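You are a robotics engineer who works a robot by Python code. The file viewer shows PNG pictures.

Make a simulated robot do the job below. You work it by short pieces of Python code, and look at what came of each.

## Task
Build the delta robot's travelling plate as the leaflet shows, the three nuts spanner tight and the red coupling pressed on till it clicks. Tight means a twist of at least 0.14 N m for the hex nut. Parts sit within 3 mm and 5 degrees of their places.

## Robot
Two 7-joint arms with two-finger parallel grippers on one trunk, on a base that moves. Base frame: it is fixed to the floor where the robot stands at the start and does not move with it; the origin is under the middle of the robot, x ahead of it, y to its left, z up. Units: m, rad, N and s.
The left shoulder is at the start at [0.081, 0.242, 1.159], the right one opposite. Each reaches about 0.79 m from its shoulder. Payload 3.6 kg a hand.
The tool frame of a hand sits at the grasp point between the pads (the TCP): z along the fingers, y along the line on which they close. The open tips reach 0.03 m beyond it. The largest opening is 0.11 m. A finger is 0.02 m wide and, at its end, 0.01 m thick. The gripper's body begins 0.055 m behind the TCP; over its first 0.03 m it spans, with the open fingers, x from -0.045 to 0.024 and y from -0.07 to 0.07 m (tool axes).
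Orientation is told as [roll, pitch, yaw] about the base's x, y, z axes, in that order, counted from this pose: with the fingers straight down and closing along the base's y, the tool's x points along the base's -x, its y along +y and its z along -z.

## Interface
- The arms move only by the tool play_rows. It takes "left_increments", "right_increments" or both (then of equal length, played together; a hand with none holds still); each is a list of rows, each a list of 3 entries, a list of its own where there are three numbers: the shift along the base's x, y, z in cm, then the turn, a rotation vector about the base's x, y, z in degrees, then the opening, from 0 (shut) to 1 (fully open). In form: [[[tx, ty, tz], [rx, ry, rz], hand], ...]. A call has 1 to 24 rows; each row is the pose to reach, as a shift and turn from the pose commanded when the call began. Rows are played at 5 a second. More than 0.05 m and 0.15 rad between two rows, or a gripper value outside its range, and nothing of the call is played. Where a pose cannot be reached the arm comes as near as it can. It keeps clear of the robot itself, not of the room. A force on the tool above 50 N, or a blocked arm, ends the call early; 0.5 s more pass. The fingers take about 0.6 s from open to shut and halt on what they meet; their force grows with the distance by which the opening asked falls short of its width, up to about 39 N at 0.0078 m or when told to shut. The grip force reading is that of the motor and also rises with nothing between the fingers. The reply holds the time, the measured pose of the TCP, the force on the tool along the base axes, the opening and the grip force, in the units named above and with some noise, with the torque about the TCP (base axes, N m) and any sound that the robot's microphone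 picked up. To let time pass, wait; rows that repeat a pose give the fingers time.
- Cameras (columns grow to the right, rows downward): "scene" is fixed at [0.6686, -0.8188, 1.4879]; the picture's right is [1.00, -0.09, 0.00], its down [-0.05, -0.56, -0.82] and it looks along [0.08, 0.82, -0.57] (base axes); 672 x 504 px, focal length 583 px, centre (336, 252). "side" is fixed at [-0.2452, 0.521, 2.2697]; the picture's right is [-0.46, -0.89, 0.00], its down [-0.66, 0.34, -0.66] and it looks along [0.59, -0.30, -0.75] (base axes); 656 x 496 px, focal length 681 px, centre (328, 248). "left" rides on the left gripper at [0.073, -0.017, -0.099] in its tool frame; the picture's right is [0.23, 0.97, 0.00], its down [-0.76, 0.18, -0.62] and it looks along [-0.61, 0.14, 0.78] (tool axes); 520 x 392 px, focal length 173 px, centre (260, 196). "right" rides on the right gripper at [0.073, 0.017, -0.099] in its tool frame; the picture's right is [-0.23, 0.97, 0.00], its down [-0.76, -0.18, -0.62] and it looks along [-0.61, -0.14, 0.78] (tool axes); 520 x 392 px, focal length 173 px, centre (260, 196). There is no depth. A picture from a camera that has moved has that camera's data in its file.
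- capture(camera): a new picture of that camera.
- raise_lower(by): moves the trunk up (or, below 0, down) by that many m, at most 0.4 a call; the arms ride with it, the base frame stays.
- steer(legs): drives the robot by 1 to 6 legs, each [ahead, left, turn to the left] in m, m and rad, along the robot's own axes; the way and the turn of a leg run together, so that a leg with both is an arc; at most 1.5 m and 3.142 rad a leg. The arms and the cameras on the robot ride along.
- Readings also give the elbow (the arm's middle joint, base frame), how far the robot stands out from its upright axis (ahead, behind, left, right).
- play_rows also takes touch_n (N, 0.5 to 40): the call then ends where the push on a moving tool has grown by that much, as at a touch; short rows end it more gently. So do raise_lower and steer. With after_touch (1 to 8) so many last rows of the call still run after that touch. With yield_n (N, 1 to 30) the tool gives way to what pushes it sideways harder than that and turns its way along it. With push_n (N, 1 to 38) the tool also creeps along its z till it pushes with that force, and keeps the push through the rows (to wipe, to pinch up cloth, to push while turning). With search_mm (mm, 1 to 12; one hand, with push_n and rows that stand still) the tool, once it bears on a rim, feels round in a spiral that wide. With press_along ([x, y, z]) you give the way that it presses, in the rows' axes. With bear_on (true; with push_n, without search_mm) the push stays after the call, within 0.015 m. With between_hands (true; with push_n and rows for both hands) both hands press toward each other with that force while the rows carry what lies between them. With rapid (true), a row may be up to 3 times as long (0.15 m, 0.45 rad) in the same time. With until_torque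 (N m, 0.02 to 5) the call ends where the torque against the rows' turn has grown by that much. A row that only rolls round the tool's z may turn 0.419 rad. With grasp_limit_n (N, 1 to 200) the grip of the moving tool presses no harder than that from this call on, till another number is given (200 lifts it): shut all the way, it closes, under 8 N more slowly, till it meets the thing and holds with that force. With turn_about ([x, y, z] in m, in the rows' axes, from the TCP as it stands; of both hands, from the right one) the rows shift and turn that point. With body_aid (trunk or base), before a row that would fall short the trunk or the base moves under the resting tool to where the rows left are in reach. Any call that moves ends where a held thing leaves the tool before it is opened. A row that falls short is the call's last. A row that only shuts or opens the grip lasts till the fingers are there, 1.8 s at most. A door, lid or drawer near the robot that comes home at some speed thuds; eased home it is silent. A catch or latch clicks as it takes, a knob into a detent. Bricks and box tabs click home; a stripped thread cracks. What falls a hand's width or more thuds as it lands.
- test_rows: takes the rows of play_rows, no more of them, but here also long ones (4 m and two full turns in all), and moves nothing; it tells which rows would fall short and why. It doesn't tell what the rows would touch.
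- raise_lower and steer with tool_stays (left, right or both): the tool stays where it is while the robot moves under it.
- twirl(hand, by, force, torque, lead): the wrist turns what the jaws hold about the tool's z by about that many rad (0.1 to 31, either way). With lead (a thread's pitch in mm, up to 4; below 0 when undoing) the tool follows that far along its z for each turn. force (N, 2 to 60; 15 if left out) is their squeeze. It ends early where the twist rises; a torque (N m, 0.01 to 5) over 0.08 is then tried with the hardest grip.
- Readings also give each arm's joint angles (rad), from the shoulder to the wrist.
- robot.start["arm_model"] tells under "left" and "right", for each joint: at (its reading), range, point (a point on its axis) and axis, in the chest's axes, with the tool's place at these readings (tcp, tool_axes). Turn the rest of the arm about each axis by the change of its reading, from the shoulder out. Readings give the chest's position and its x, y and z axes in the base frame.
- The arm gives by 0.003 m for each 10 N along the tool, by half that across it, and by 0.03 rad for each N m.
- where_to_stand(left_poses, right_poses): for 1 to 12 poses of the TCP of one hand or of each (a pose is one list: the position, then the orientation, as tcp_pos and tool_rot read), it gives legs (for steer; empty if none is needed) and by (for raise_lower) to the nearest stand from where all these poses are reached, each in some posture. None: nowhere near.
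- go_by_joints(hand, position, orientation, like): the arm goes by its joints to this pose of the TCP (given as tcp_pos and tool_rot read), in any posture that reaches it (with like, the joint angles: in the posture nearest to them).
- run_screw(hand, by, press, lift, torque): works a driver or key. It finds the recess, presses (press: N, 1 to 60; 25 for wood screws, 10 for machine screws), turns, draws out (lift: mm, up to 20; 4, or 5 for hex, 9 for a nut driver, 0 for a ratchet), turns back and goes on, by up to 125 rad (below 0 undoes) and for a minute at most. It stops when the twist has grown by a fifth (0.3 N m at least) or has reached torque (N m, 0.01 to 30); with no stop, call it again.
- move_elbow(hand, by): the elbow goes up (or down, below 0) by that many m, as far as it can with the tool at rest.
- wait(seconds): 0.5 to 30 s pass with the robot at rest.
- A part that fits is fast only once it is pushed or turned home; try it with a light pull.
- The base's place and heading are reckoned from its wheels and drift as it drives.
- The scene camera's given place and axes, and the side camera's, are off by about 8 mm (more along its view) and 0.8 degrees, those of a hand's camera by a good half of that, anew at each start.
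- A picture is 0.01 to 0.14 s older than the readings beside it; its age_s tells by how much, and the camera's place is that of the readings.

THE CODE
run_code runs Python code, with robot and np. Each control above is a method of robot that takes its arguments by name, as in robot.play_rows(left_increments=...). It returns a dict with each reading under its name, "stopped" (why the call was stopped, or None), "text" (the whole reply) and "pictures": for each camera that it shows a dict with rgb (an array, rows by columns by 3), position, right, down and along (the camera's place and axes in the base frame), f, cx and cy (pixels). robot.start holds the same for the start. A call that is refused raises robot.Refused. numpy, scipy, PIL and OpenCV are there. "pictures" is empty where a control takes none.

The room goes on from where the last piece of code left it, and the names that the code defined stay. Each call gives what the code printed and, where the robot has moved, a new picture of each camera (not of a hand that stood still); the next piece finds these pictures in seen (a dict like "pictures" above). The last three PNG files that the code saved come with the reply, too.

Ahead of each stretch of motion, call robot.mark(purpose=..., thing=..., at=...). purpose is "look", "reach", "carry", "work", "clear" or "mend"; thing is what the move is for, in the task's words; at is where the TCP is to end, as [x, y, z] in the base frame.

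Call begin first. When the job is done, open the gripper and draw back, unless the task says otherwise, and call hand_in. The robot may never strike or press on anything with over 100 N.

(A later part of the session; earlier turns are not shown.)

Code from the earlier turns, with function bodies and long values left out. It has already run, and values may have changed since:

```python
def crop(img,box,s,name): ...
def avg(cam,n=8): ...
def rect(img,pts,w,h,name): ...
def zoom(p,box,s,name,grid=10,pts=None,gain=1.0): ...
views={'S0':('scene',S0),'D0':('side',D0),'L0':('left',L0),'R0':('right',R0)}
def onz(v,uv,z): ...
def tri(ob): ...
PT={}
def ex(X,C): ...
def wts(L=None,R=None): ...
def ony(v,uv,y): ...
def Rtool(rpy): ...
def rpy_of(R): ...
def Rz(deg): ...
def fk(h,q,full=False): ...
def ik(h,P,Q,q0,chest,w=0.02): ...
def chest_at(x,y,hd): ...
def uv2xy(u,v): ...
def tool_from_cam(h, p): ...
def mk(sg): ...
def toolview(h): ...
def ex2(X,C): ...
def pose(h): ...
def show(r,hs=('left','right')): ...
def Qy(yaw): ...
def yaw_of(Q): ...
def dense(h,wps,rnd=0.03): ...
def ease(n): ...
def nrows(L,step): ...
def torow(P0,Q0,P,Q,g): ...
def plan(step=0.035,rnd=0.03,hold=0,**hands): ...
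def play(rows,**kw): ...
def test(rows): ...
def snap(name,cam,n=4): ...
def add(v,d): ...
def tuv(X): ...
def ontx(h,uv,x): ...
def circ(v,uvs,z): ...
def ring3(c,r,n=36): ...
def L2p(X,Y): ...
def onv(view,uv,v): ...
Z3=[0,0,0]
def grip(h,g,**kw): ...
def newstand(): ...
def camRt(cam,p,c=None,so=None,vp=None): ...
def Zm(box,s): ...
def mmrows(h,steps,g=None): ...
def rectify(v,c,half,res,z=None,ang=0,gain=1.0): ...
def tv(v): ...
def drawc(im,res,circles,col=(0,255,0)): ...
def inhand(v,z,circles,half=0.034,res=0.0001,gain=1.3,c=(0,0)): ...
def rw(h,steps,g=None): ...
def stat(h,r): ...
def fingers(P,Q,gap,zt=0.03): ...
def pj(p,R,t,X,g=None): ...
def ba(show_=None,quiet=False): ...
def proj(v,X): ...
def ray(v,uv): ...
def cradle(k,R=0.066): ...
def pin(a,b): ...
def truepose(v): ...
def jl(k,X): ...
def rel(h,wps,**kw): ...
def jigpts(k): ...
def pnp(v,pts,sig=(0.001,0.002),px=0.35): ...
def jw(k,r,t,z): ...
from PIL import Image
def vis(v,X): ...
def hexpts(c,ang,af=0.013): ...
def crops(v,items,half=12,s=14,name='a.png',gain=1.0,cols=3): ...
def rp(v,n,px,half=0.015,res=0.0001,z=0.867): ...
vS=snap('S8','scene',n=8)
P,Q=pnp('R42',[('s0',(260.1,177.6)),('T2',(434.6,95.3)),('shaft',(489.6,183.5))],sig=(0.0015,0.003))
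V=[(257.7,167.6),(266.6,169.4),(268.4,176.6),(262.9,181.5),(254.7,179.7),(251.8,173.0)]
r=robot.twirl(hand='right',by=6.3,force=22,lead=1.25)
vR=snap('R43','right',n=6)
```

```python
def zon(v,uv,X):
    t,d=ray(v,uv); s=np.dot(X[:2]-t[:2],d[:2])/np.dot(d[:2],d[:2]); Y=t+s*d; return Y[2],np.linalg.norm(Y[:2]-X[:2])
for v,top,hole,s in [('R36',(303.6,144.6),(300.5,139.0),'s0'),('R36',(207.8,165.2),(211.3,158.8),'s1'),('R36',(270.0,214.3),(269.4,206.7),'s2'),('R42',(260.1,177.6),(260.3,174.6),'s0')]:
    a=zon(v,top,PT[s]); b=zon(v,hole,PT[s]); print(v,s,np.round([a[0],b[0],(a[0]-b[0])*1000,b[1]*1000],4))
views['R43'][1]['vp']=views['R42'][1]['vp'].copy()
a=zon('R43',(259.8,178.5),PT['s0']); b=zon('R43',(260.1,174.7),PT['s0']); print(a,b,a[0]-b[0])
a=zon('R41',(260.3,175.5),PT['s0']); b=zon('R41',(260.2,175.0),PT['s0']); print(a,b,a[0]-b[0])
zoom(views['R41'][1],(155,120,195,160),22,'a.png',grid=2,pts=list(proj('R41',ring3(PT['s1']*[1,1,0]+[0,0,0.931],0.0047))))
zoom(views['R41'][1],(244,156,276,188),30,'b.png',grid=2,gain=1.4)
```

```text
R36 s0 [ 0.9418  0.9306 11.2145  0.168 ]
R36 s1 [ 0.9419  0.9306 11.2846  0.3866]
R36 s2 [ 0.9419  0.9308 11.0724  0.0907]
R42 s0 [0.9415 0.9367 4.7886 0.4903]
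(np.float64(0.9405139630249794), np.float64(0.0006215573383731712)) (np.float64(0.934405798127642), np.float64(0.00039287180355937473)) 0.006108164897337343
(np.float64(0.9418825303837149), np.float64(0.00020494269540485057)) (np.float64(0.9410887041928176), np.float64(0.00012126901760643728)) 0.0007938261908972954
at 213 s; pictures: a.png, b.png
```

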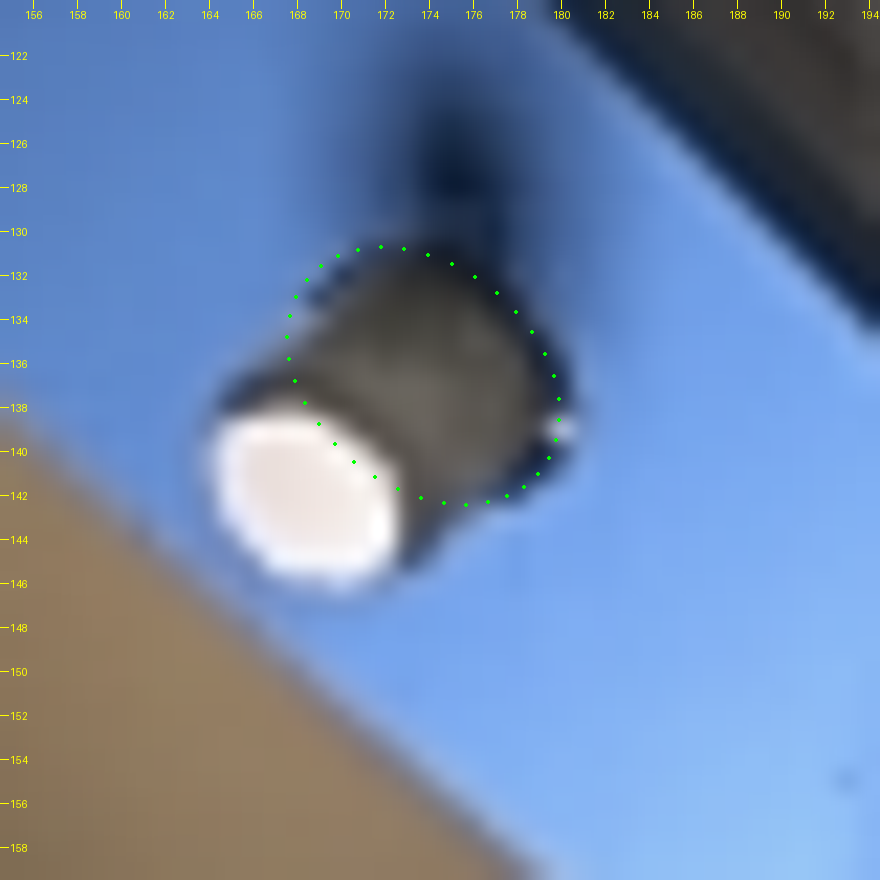

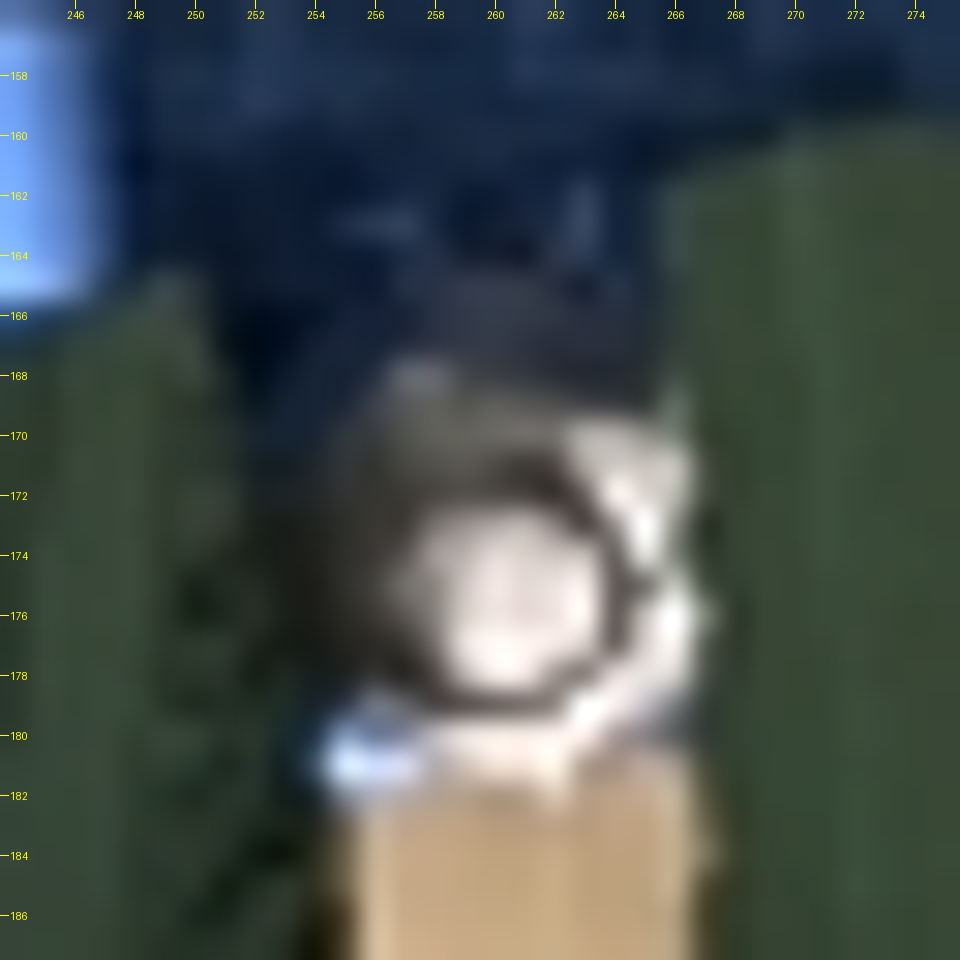

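```python
vS2=snap('S9','scene',n=10)
a=zoom(views['S8'][1],(235,205,345,280),9,'tmp.jpg',gain=1.4); b=zoom(vS2,(235,205,345,280),9,'tmp.jpg',gain=1.4)
Image.fromarray(np.vstack([np.array(a),np.array(b)])).save('a.png')
a=zoom(views['R42'][1],(165,105,325,240),4.5,'tmp.jpg',gain=1.4); b=zoom(views['R43'][1],(165,105,325,240),4.5,'tmp.jpg',gain=1.4)
Image.fromarray(np.hstack([np.array(a),np.array(b)])).save('b.png')
```

```text
at 213 s; pictures: a.png, b.png
```

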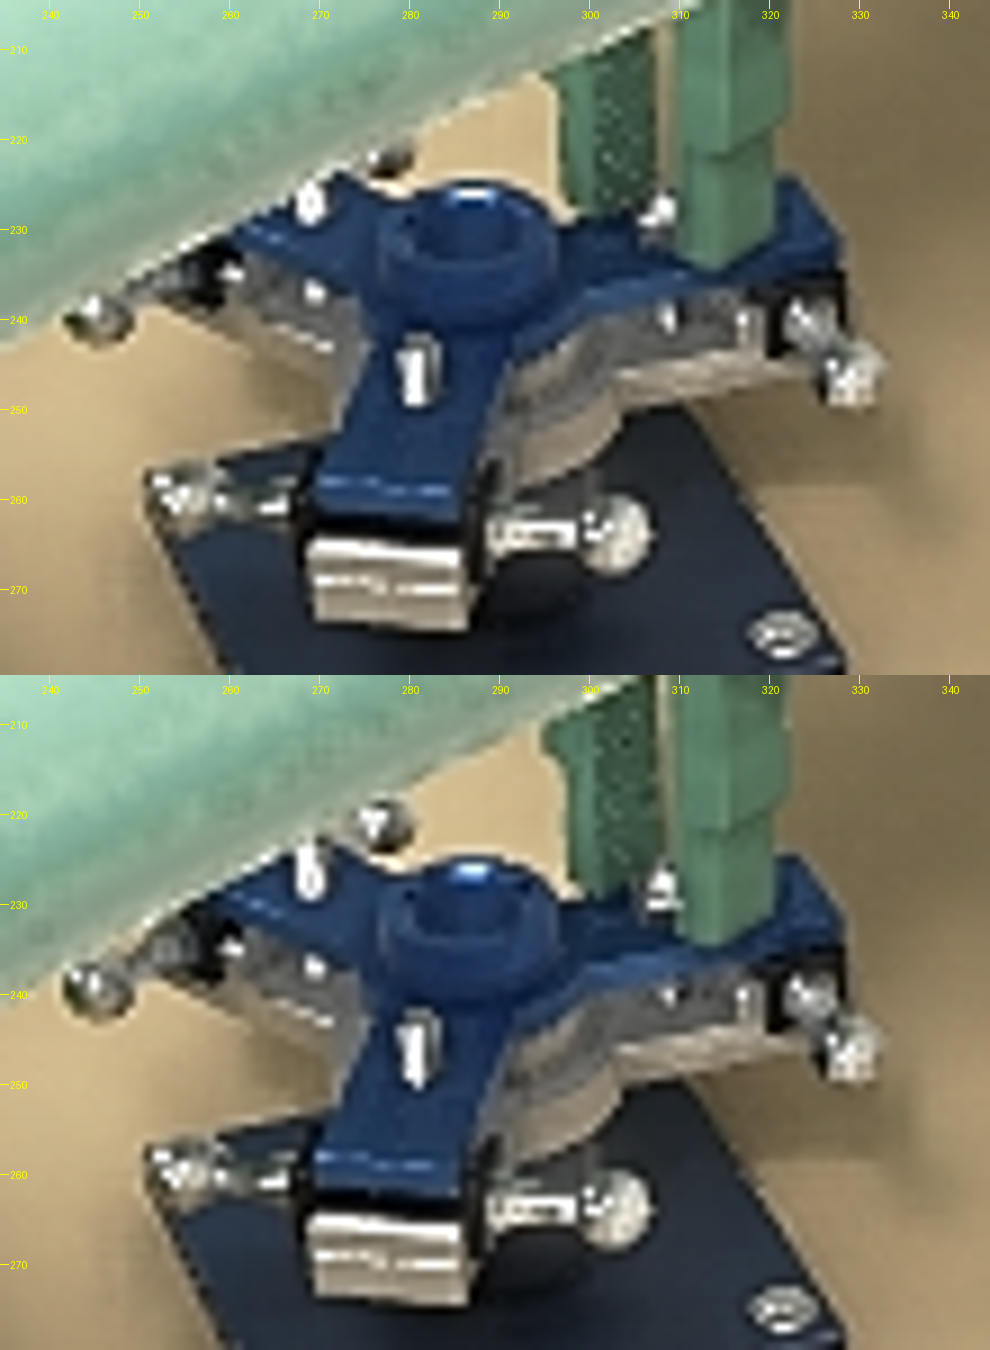

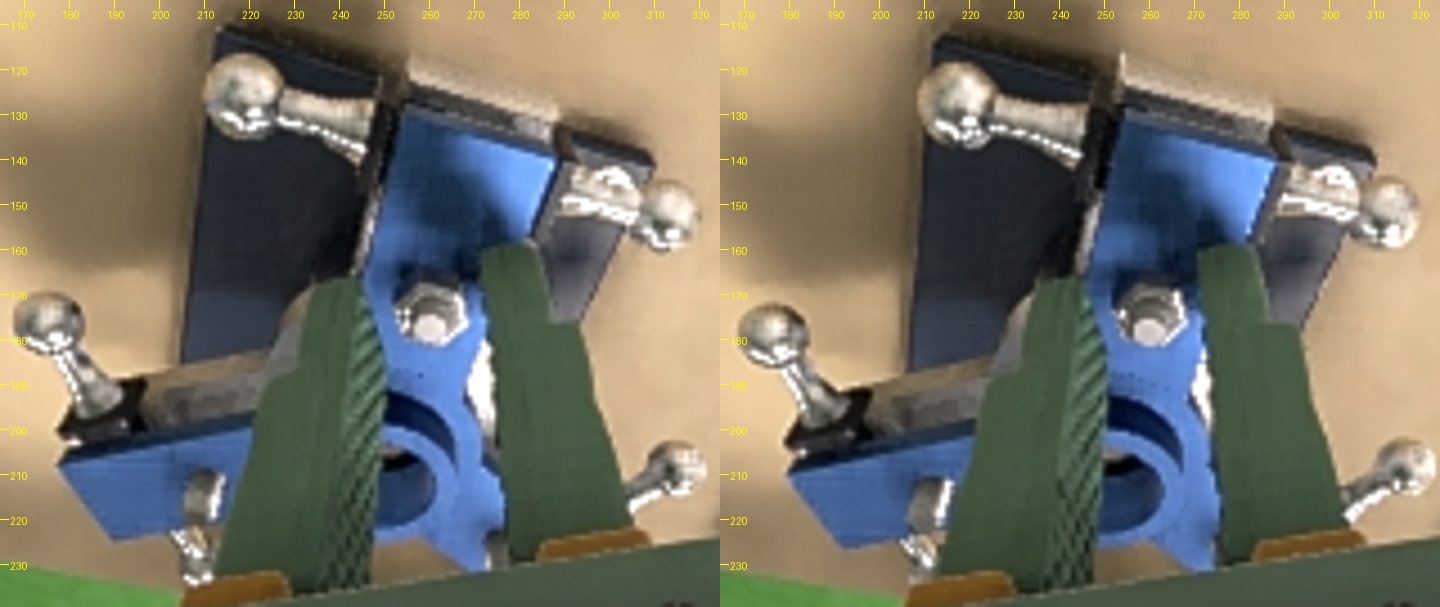

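```python
robot.mark(purpose='work',thing='nut',at=[0.6944,0.0819,0.965])
r=play({'right_increments':[[Z3,Z3,0.0]]*3},grasp_limit_n=25); print(r.get('right_mean force'))
r=play(rw('right',[(0,0,0.7),(0,0,1.4),(0,0,2.0),(0,0,2.0),(0,0,2.0)]),touch_n=4); print(r.get('right_mean force'))
vR=snap('R44','right',n=6); print(pose('right'))
zoom(vR,(244,156,276,188),30,'a.png',grid=2,gain=1.3)
```

```text
t 214.4 stopped None
  right [0.6944, 0.0815, 0.9642] [   0.3    0.5 -136.2] F [-2.0, -1.5, 0.2] T [-0.01, 0.04, 0.08] gap 0.0126 22.7 q [ 1.97 -0.01 -1.83  1.58 -1.8   1.56  0.62]
  | right joints allow a turn about the tool's z of: [2.443, -3.491]
[-0.37, -0.53, 1.05]
t 215.9 stopped stopped in row 5 (right hand): the force on the tool changed by as much as was asked; the commanded pose now lies on the row's line, as far along as the tool got
  right [0.6943, 0.0816, 0.9642] [   0.3    0.4 -136. ] F [0.7, -1.6, -0.5] T [-0.05, -0.03, 0.07] gap 0.0126 23.0 q [ 1.97 -0.01 -1.83  1.58 -1.81  1.56  0.62]
  | right joints allow a turn about the tool's z of: [2.443, -3.491]
  | stopped in row 5 (right hand): the force on the tool changed by as much as was asked; the commanded pose now lies on the row's line, as far along as the tool got
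[1.49, -1.16, -1.82]
(array([0.6938, 0.0821, 0.9637]), array([[ 0.721 ,  0.6928,  0.0111],
       [ 0.6929, -0.7211,  0.0014],
       [ 0.009 ,  0.0067, -0.9999]]))
at 216 s; pictures: scene, right, side, a.png
```

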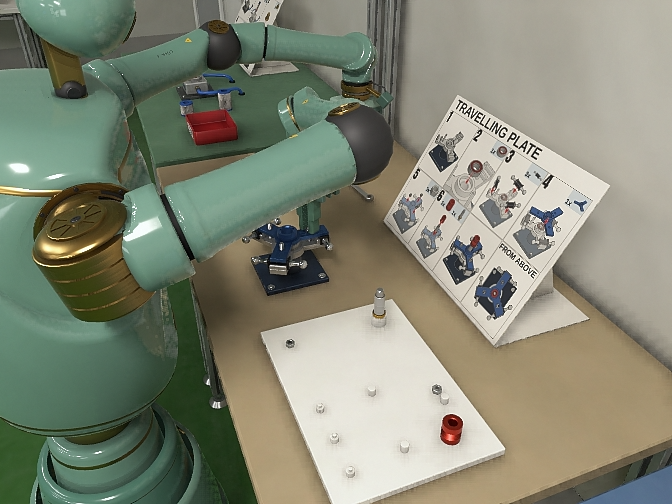

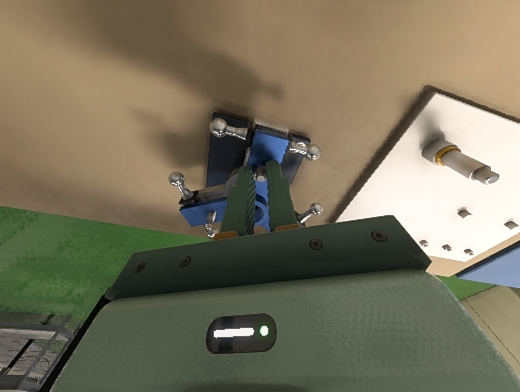

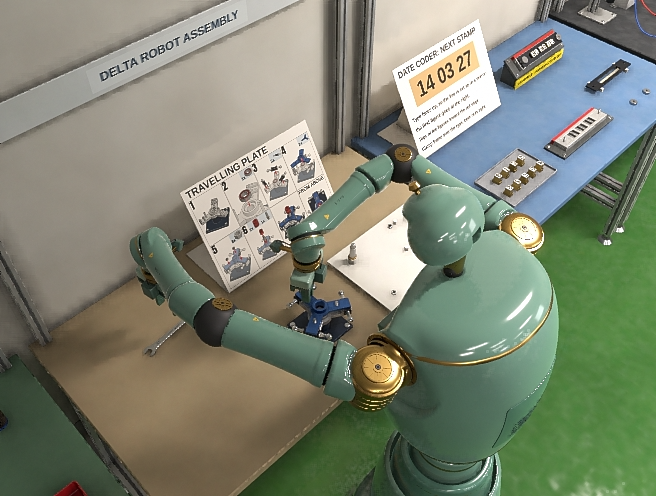

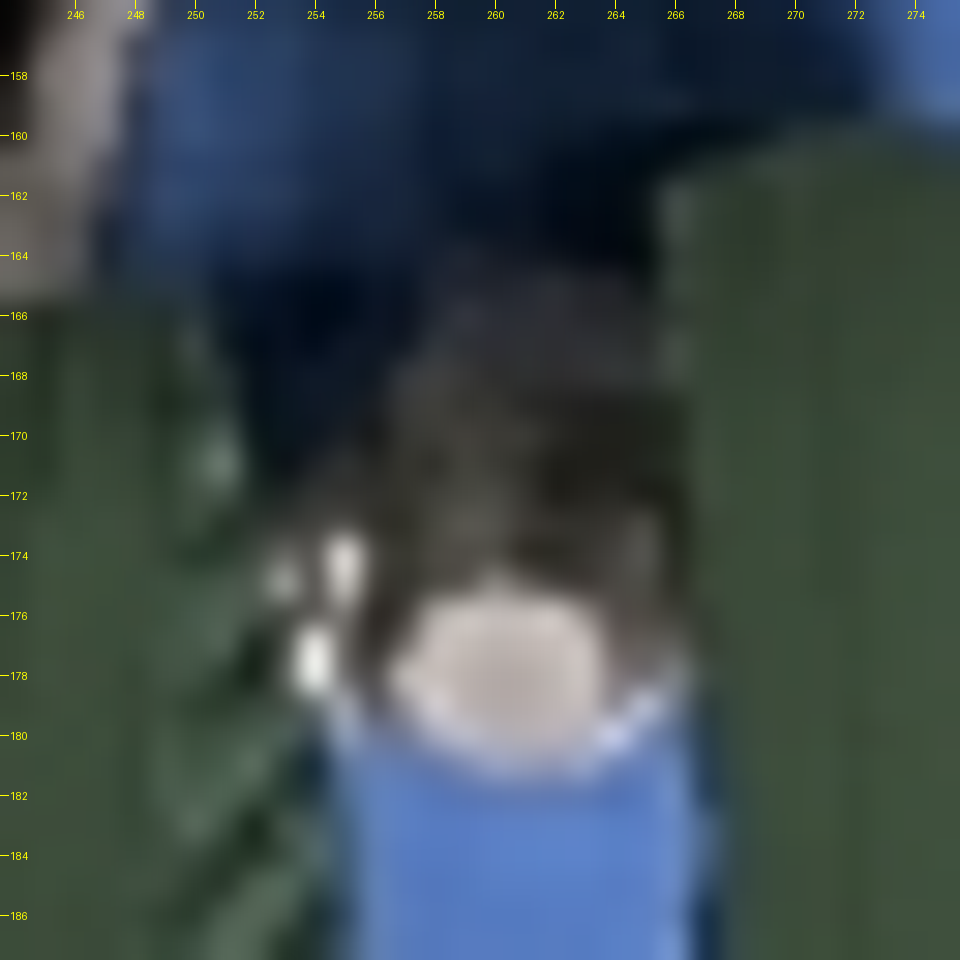

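```python
robot.mark(purpose='work',thing='nut',at=[0.6944,0.0819,0.9635])
def tq(h,n=12):
    return None
r=play(rw('right',[(0,0,-0.3-1.25*a/360,0,0,-a) for a in (6,12,20,30,40,50,60,70,80,90)]),until_torque=0.05); print(r.get('right_mean force'))
vR=snap('R45','right',n=6); print(pose('right'))
zoom(vR,(244,156,276,188),30,'a.png',grid=2,gain=1.3)
c=robot.capture(camera='right'); print(c['text'][:1500])
```

```text
t 216.7 stopped stopped in row 2 (right hand): the torque grew by the amount asked; the commanded pose is now the measured one
  right [0.6943, 0.0816, 0.9642] [   0.6    0.5 -136.3] F [0.6, -2.1, -0.4] T [-0.11, -0.05, 0.1] gap 0.0125 22.5 q [ 1.97 -0.01 -1.83  1.57 -1.8   1.57  0.62]
  | right joints allow a turn about the tool's z of: [2.443, -3.491]
  | stopped in row 2 (right hand): the torque grew by the amount asked; the commanded pose is now the measured one
None
(array([0.6944, 0.0811, 0.9636]), array([[ 0.7268,  0.6868,  0.0113],
       [ 0.6868, -0.7268, -0.0025],
       [ 0.0065,  0.0096, -0.9999]]))
taken
at 217 s; pictures: scene, side, a.png
```

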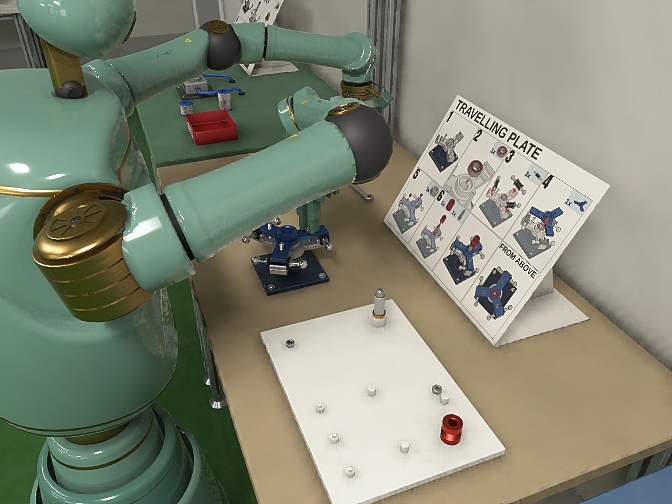

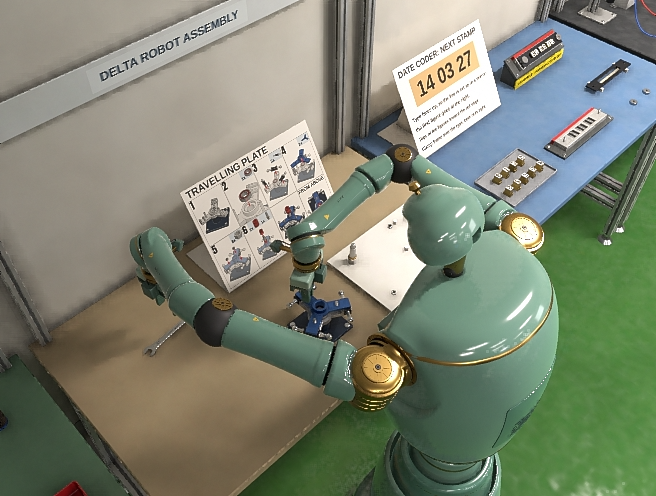

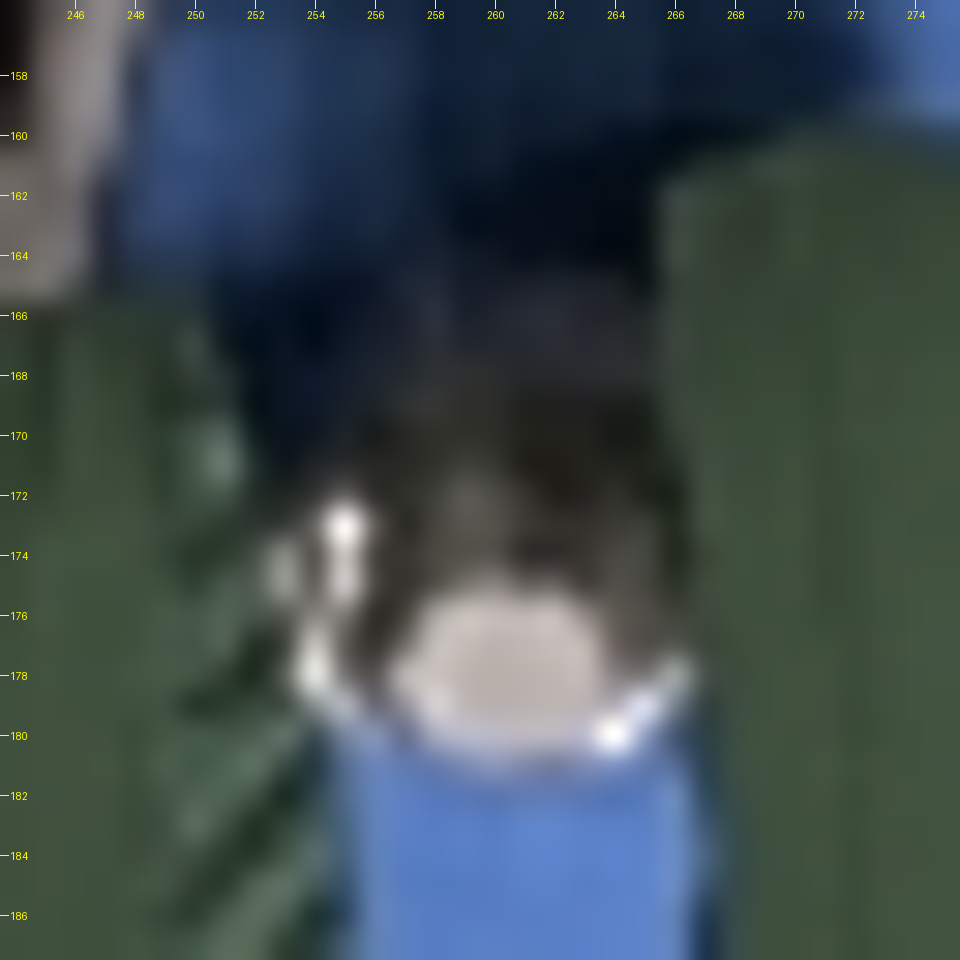

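```python
robot.mark(purpose='clear',thing='nut',at=[0.694,0.08,1.0])
r=grip('right',0.2)
PR,QR=pose('right'); n=PT['tA']
rows=plan(right=[(PR+[0,0,0.037],-136,0.2),([0.665,-0.07,0.995],-116,0.22),([n[0],n[1],0.945],-105.5,0.22),([n[0],n[1],0.905],-105.5,0.22)],step=0.035,rnd=0.02)
t=test(rows)
if 'every row' in t:
    robot.mark(purpose='reach',thing='nut',at=[n[0],n[1],0.905])
    r=play(rows)
    vR=snap('R46','right'); print(pose('right'))
    Image.fromarray(drawc(rectify('R46',n,0.02,0.00005,gain=1.1),0.00005,[(0,0,0.0043)])).save('a.png')
    crops('R46',['T1','T2','tA','shaft','J0','J3'],name='b.png')
```

```text
t 217.3 stopped None
  right [0.695, 0.0817, 0.964] [   0.6    0.5 -136.2] F [-1.0, 0.2, 0.1] T [0.01, -0.01, -0.01] gap 0.0224 0.1 q [ 1.97 -0.01 -1.83  1.57 -1.8   1.57  0.62]
  | right joints allow a turn about the tool's z of: [2.443, -3.491]
12 rows: every row is in reach
t 220.2 stopped None
  right [0.6493, -0.1474, 0.9044] [   0.    -0.1 -105.3] F [0.7, -0.3, 0.5] T [0.0, 0.01, 0.02] gap 0.0243 0.1 q [ 1.97  0.62 -2.07  2.43 -2.13  1.42  0.41]
  | right joints allow a turn about the tool's z of: [3.316, -3.665]
(array([ 0.648 , -0.1479,  0.9052]), array([[ 0.2685,  0.9633, -0.0009],
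       [ 0.9633, -0.2685, -0.0024],
       [-0.0026, -0.0002, -1.    ]]))
T1 [195.5 154.8]
T2 [ 642.5 -373.2]
tA [260.4 167.5]
shaft [716.8 -87.8]
J0 [ 55.2 -62.9]
J3 [ 134. -554.]
at 220 s; pictures: scene, right, side, a.png, b.png
```

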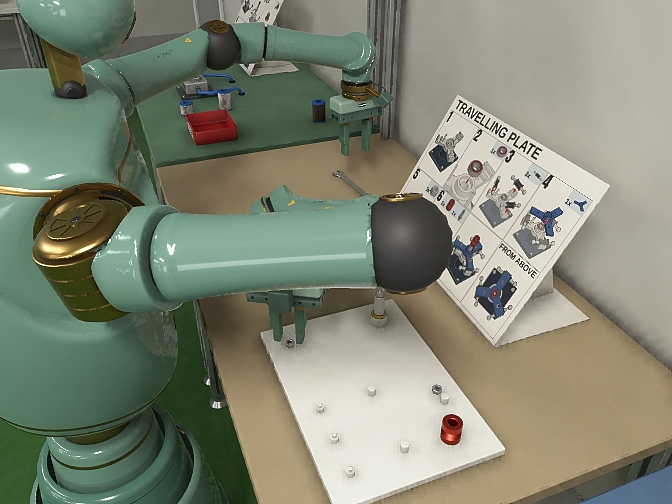

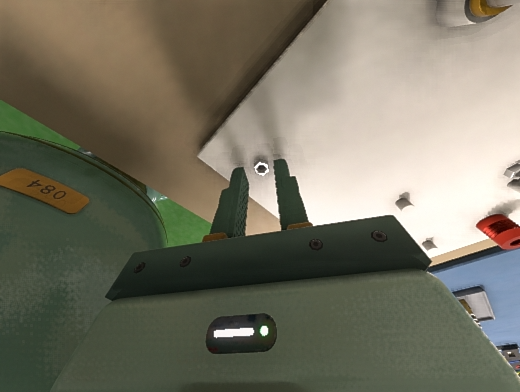

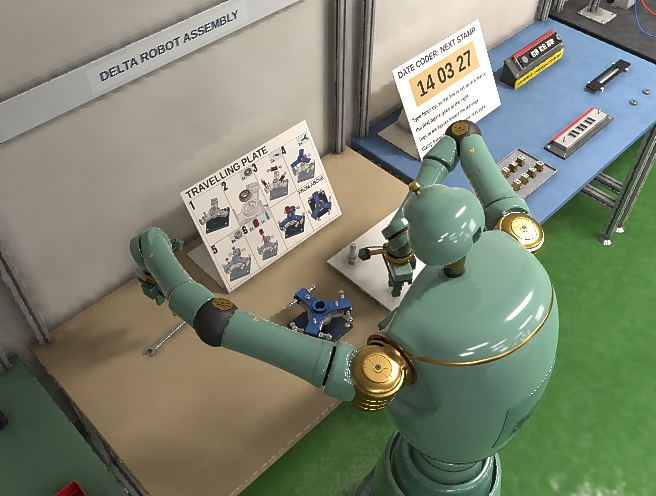

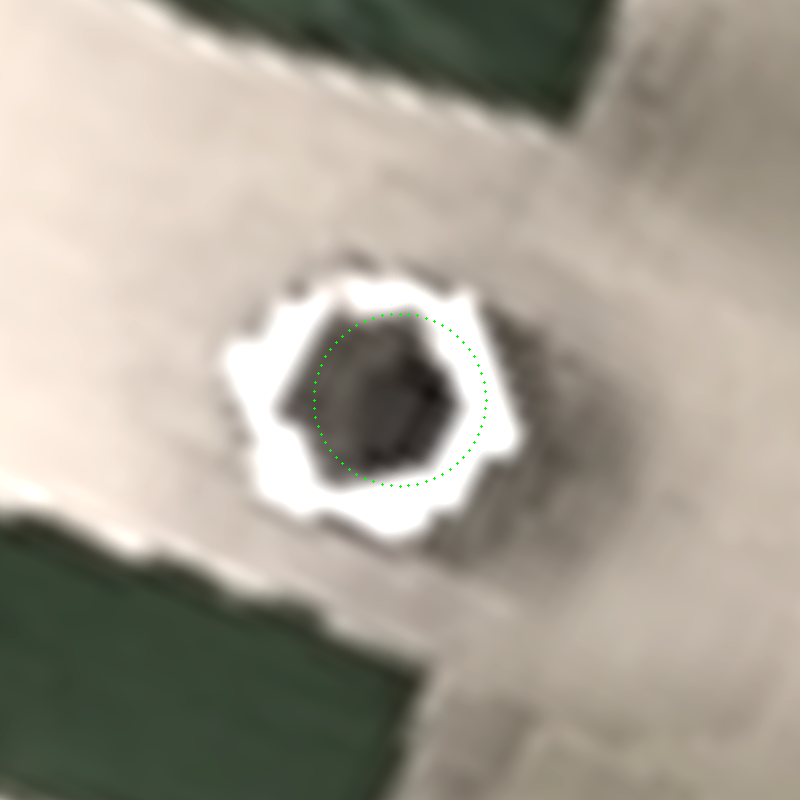

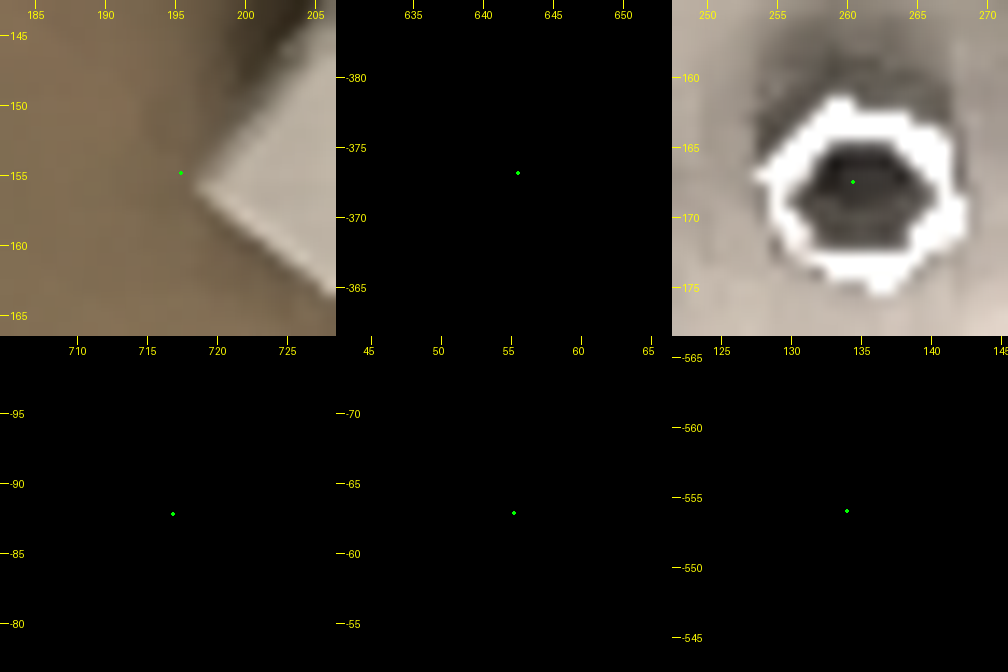

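```python
P,Q=pnp('R46',[('T1',(196.2,155.9)),('tA',(261.0,168.5))]); d=(PT['tA']-P)*1000; print(P,d)
dz=(0.8922-P[2])*1000
robot.mark(purpose='reach',thing='nut',at=[PT['tA'][0],PT['tA'][1],0.8922])
r=play(rw('right',[(d[0]*f*0.8,d[1]*f*0.8,dz*f) for f in (0.45,0.85,1.0)],0.22))
vR=snap('R47','right'); print(pose('right'))
Image.fromarray(inhand('R47',0.025,[(0,0,0.0043)],half=0.02,res=0.00005,gain=1.1)).save('a.png')
crops('R47',['T1','tA','pegP'],name='b.png')
```

```text
R46 vp [-0.1  0.9 -0.3  0.6 -0.  -0.2] res [[-0.0, -0.0], [-0.0, -0.0]]
[ 0.648  -0.1469  0.9049] [  0.4132  -1.0676 -37.5664]
t 221.1 stopped None
  right [0.6488, -0.1484, 0.8935] [   0.    -0.1 -105.3] F [-0.6, 0.1, 0.8] T [-0.02, 0.01, 0.01] gap 0.0243 0.2 q [ 1.94  0.61 -2.09  2.42 -2.17  1.4   0.42]
  | right joints allow a turn about the tool's z of: [3.142, -3.665]
(array([ 0.6474, -0.1482,  0.8928]), array([[ 0.2699,  0.9629, -0.0014],
       [ 0.9629, -0.2699, -0.0033],
       [-0.0035, -0.0005, -1.    ]]))
T1 [191.5 160.8]
tA [260.9 174.2]
pegP [416.6 215.1]
at 221 s; pictures: scene, right, side, a.png, b.png
```

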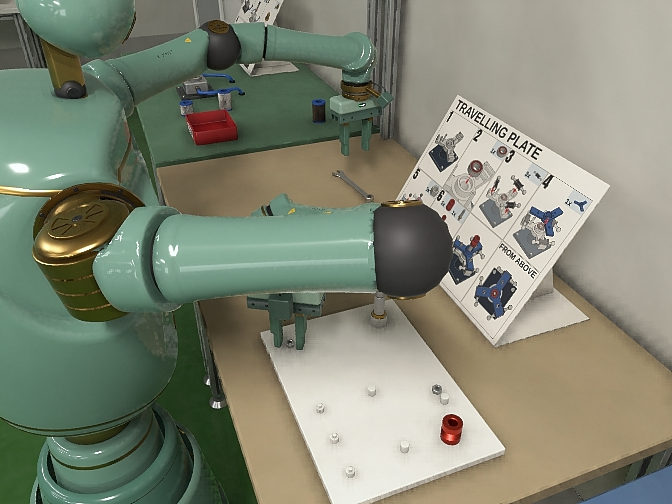

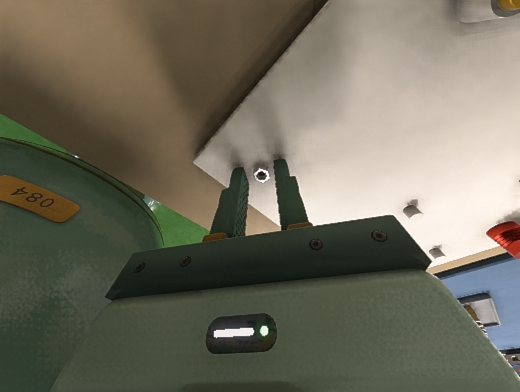

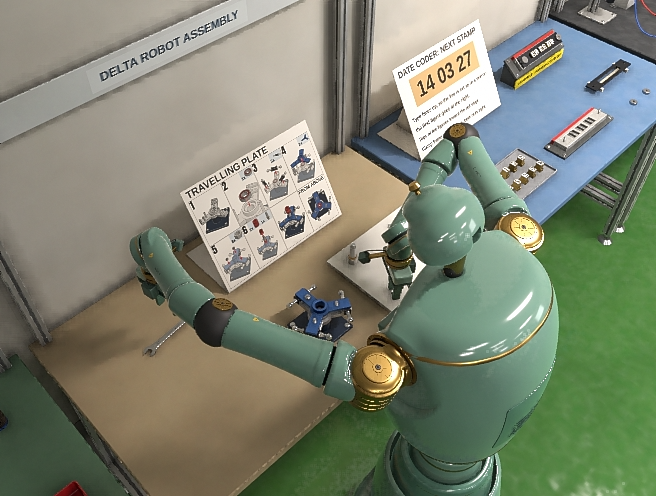

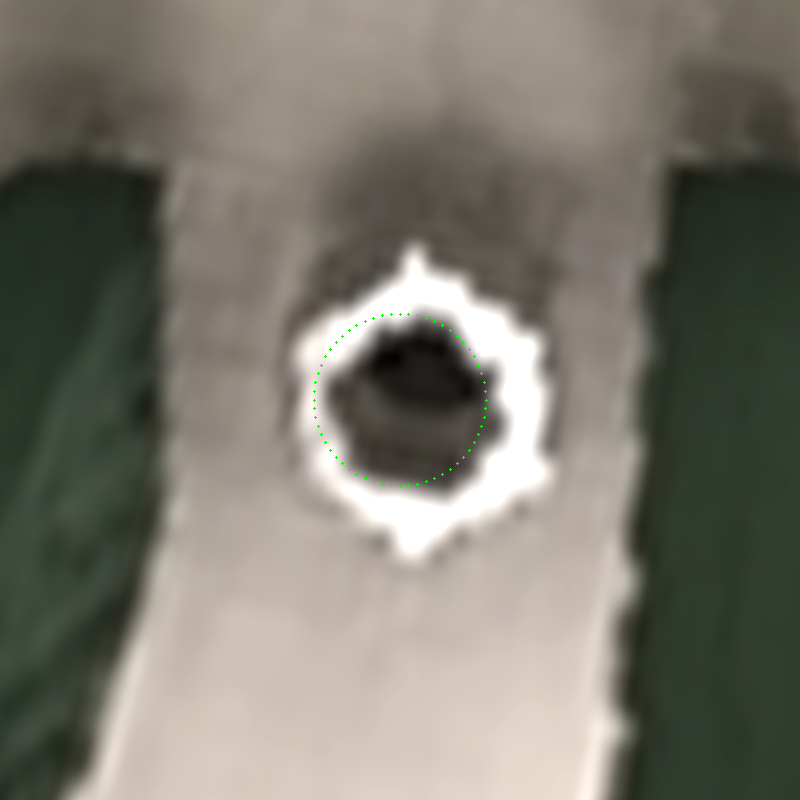

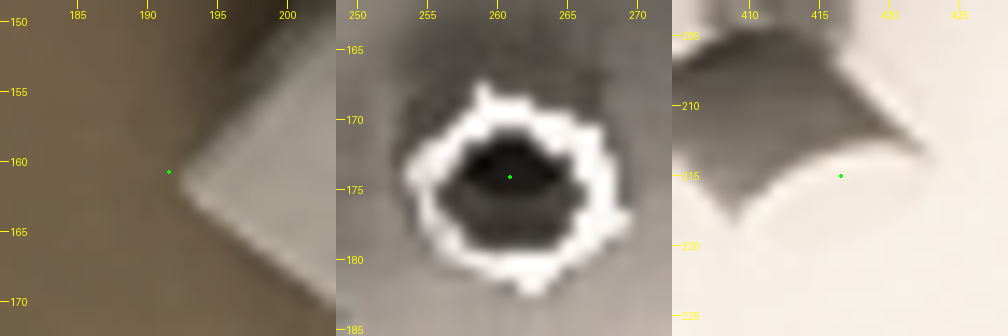

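```python
r=grip('right',0.0,grasp_limit_n=20)
PR,QR=pose('right'); s=PT['s1']
if 0.011<r['right_finger_gap']<0.0135:
    rows=plan(right=[(PR+[0,0,0.05],None,0),([0.641,-0.08,0.998],-105.5,0),([s[0]+0.002,s[1]-0.02,0.998],-105.5,0),([s[0],s[1],0.982],-105.5,0)],step=0.035,rnd=0.025)
    t=test(rows)
    if 'every row' in t:
        robot.mark(purpose='carry',thing='nut',at=[s[0],s[1],0.982])
        r=play(rows)
        vR=snap('R48','right'); print(pose('right'))
        Image.fromarray(inhand('R48',0.0254,[(0,0,0.0043)],half=0.02,res=0.00005,gain=1.3)).save('a.png')
        crops('R48',['J2','J1','s0','s1','s2','T2'],name='b.png')
```

```text
t 222.4 stopped None
  right [0.649, -0.1479, 0.8931] [  -0.2    0.2 -105.4] F [1.2, -0.5, -0.1] T [0.04, 0.0, -0.03] gap 0.0123 20.2 q [ 1.94  0.61 -2.09  2.42 -2.17  1.4   0.42]
  | right joints allow a turn about the tool's z of: [3.142, -3.665]
12 rows: every row is in reach
t 225.2 stopped None
  right [0.6239, 0.0977, 0.9819] [   0.2    0.  -105.4] F [0.2, 0.6, -0.1] T [0.01, -0.02, -0.01] gap 0.0123 21.1 q [ 2.03 -0.12 -1.78  1.65 -1.76  1.56  0.26]
  | right joints allow a turn about the tool's z of: [2.793, -3.142]
(array([0.6226, 0.0999, 0.982 ]), array([[ 0.2687,  0.9632,  0.0035],
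       [ 0.9632, -0.2687, -0.0026],
       [-0.0016,  0.0041, -1.    ]]))
J2 [298.2  81.1]
J1 [238.1 143. ]
s0 [343.7 147.1]
s1 [259.1 166.3]
s2 [306.2 208.3]
T2 [441.5 155.1]
at 225 s; pictures: scene, right, side, a.png, b.png
```

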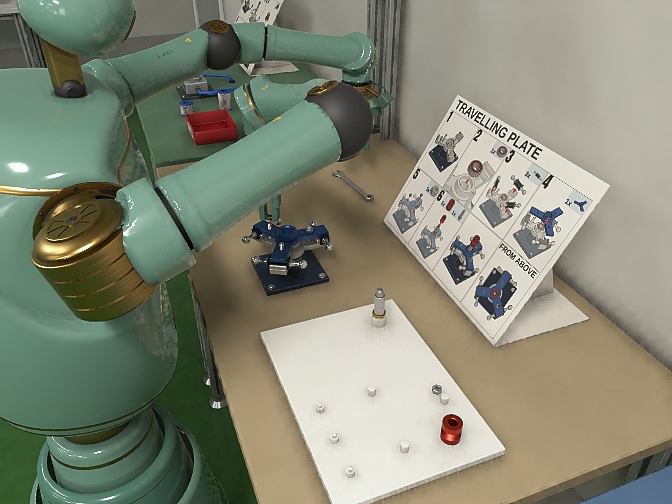

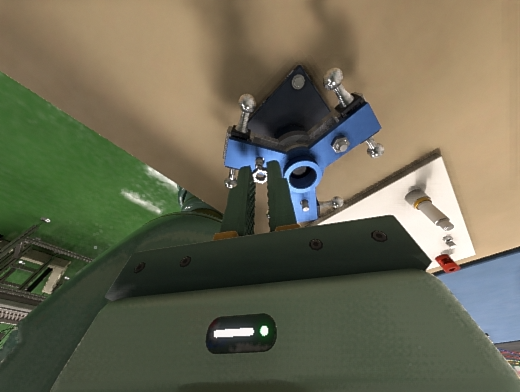

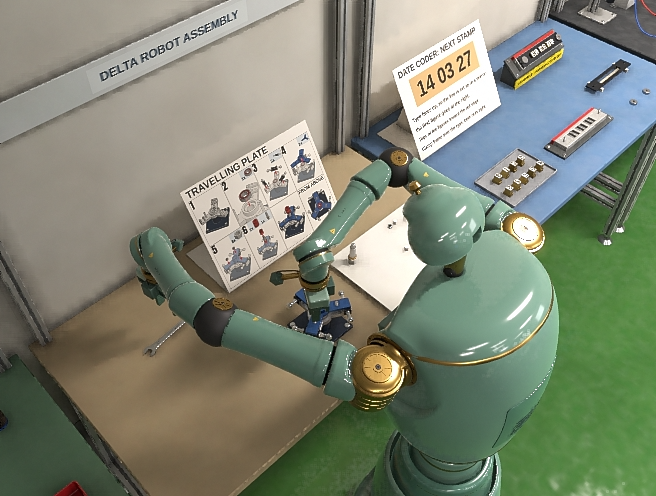

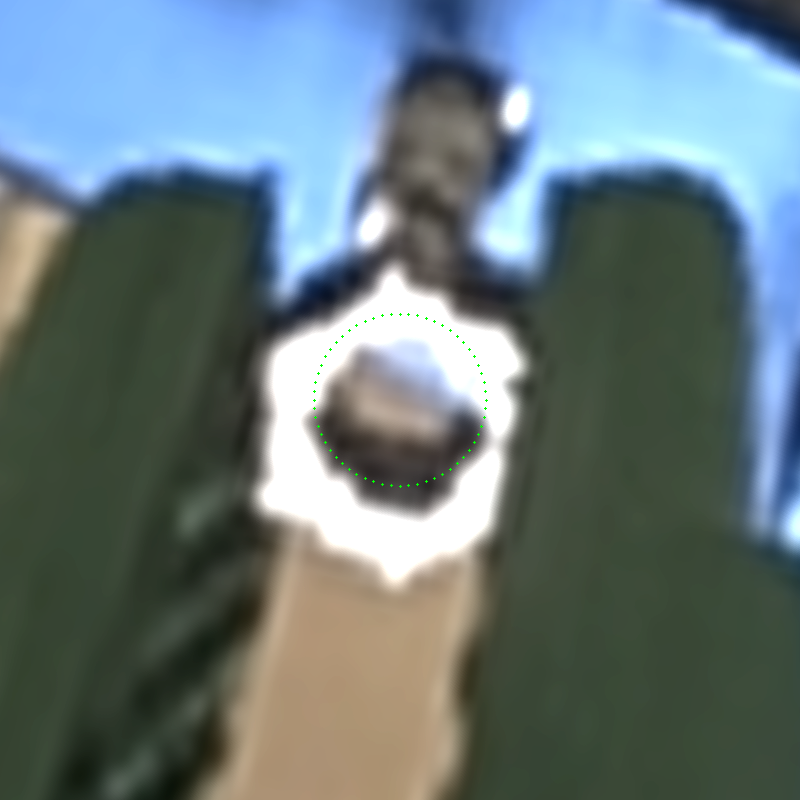

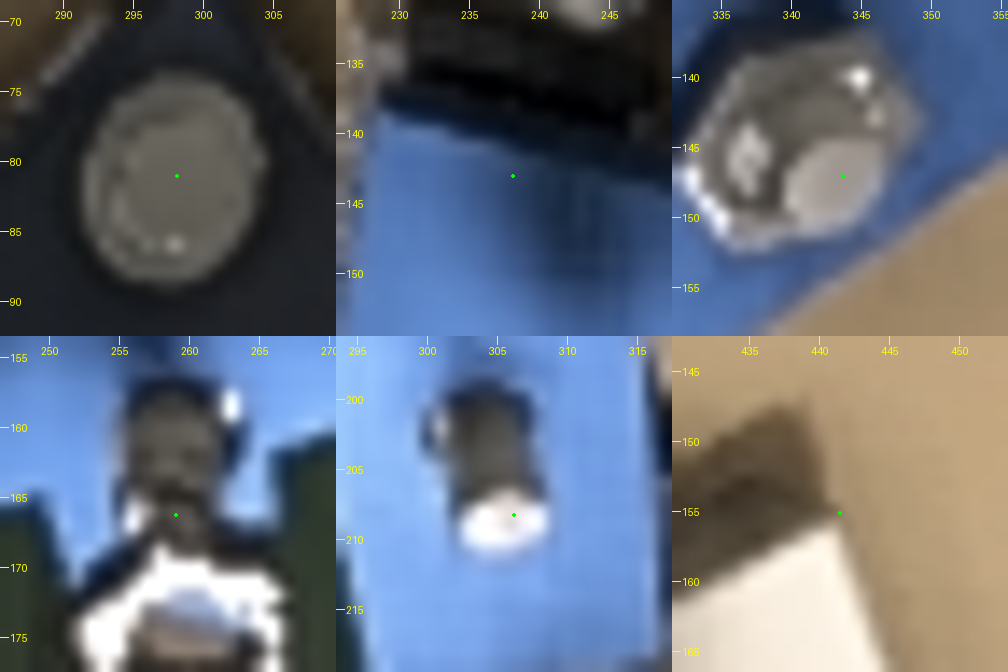

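```python
P,Q=pnp('R48',[('J2',(297.8,81.3)),('s0',(343.1,147.6)),('s2',(305.5,208.7)),('T2',(441.2,155.7))]); print(P,np.degrees(rpy_of(Q)))
for z in (0.0235,0.0245,0.0254):
    X=onz(tv('R48'),(259.5,176.1),z); print(np.round(X*1000,2),'nut bottom - stud',(P+Q@(X+[0,0,0.0065])-PT['s1'])*1000)
# first nut seen from this side
V=[(336.6,138.5),(345.3,136.8),(349.2,143.2),(344.8,151.0),(335.7,152.5),(332.0,146.6)]
c=np.mean(V,0); print(c,zon('R48',c,PT['s0']),zon('R48',(343.1,147.6),PT['s0']))
X=np.array([onz('R48',uv,0.936) for uv in V]); d=X-X.mean(0); print(np.round(np.degrees(np.arctan2(d[:,1],d[:,0]))%60,1))
vR=snap('R48b','right',n=8)
zoom(vR,(240,150,280,190),24,'a.png',grid=2,gain=0.9)
zoom(vR,(320,125,360,165),24,'b.png',grid=2,gain=1.5)
```

```text
R48 vp [ 0.6 -0.1 -0.4  0.3  0.4  1. ] res [[-0.1, 0.1], [0.0, -0.1], [0.2, 0.0], [-0.0, -0.1]]
[0.6232 0.0998 0.9817] [   0.2109   -0.0799 -105.5296]
[ 0.18 -0.42 23.5 ] nut bottom - stud [ 0.9446 -0.2781  9.8497]
[-0.44 -0.57 24.5 ] nut bottom - stud [ 0.6407 -0.8398  8.85  ]
[-1.  -0.7 25.4] nut bottom - stud [ 0.3672 -1.3452  7.9503]
[340.6    144.7667] (np.float64(0.9360593572143869), np.float64(1.6507318819926202e-05)) (np.float64(0.9420095607979903), np.float64(3.21299832264669e-05))
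[43.1 46.5 43.7 45.3 43.6 43.8]
at 225 s; pictures: a.png, b.png
```

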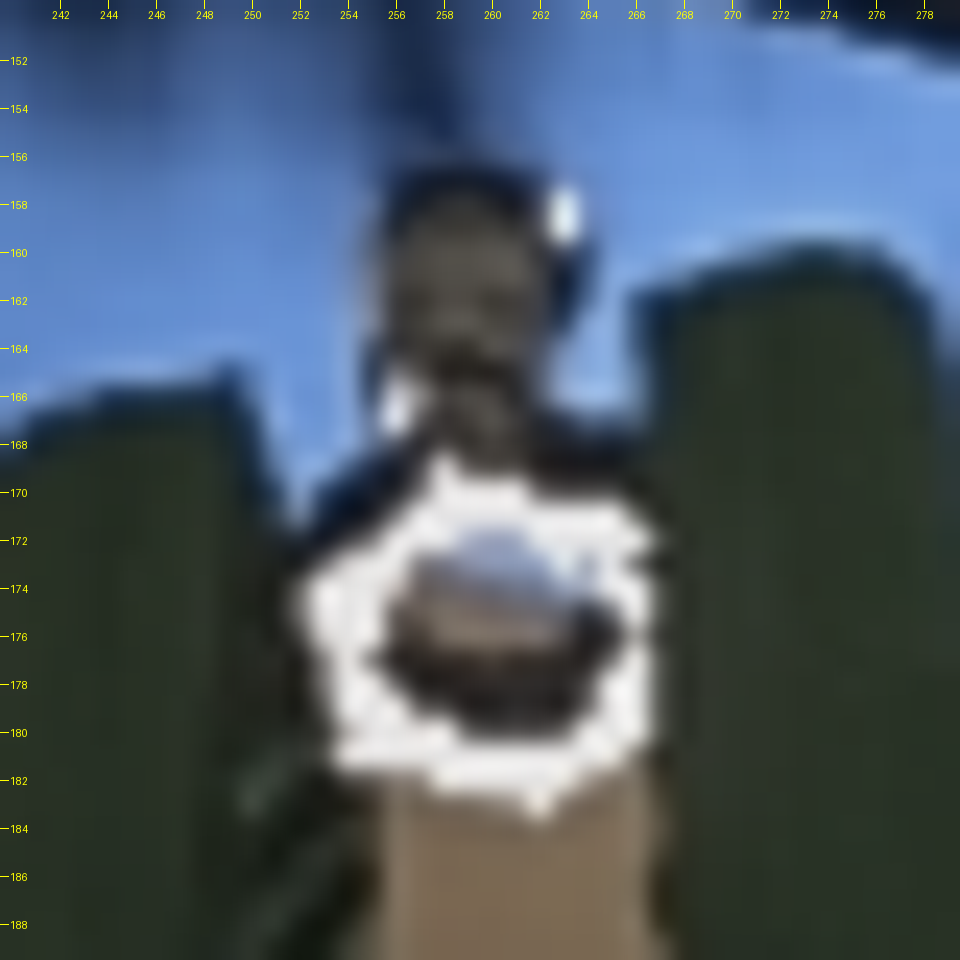

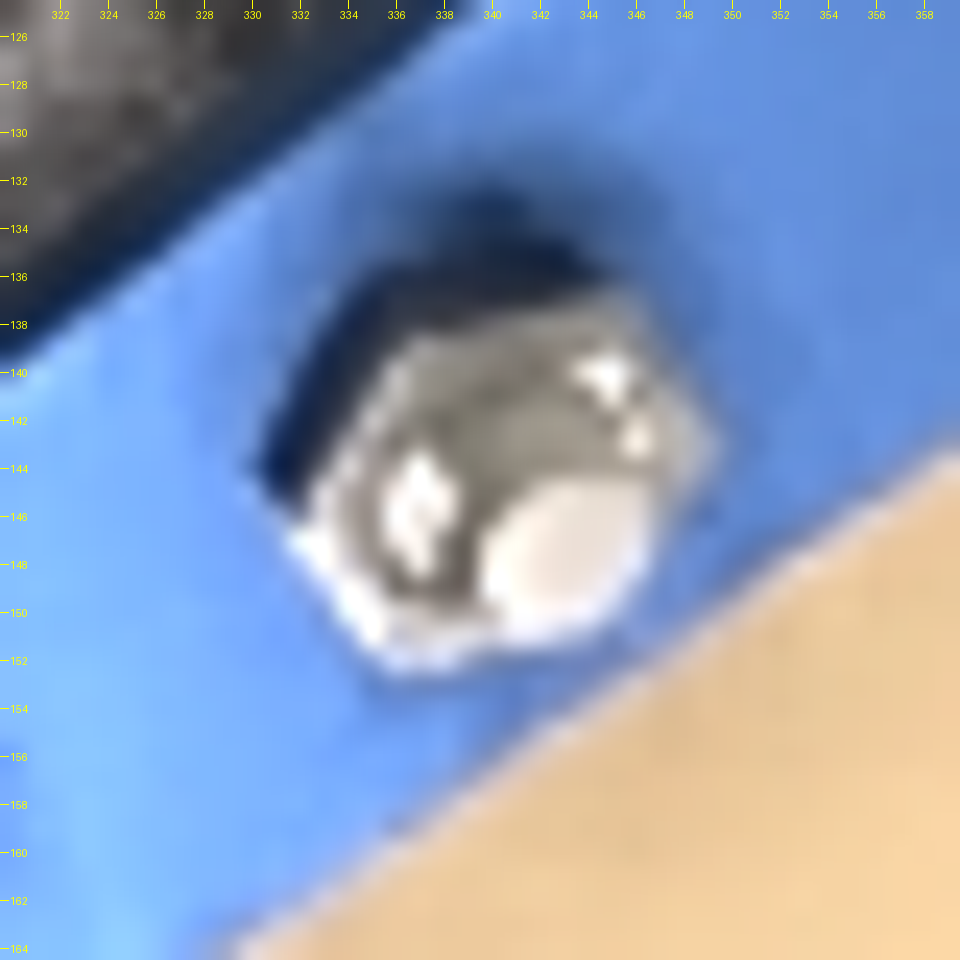

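```python
robot.mark(purpose='carry',thing='nut',at=[PT['s1'][0],PT['s1'][1],0.967])
r=play(rw('right',[(-0.4,0.5,-3)]+[(-0.6,0.7,-z) for z in (5.5,7,8,9,10,11.5,13,14,15,16,17,18)]),touch_n=3)
vR=snap('R49','right'); print(pose('right'))
zoom(vR,(240,150,280,190),24,'a.png',grid=2,gain=1.0)
crops('R49',['J2','s0','s1','s2','T2'],name='b.png')
```

```text
t 228.3 stopped stopped in row 13 (right hand): the force on the tool changed by as much as was asked; the commanded pose now lies on the row's line, as far along as the tool got
  right [0.6223, 0.0995, 0.9668] [   0.2    0.1 -105.3] F [-0.5, 2.5, -1.3] T [0.03, 0.05, 0.0] gap 0.0122 20.6 q [ 2.   -0.13 -1.8   1.65 -1.78  1.54  0.28]
  | right joints allow a turn about the tool's z of: [2.793, -3.142]
  | stopped in row 13 (right hand): the force on the tool changed by as much as was asked; the commanded pose now lies on the row's line, as far along as the tool got
(array([0.6212, 0.0992, 0.9663]), array([[ 0.2678,  0.9635,  0.0045],
       [ 0.9635, -0.2678,  0.    ],
       [ 0.0012,  0.0043, -1.    ]]))
J2 [302.   81.8]
s0 [352.9 154. ]
s1 [260.1 174.3]
s2 [310.4 218. ]
T2 [452.4 160. ]
at 228 s; pictures: scene, right, side, a.png, b.png
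```

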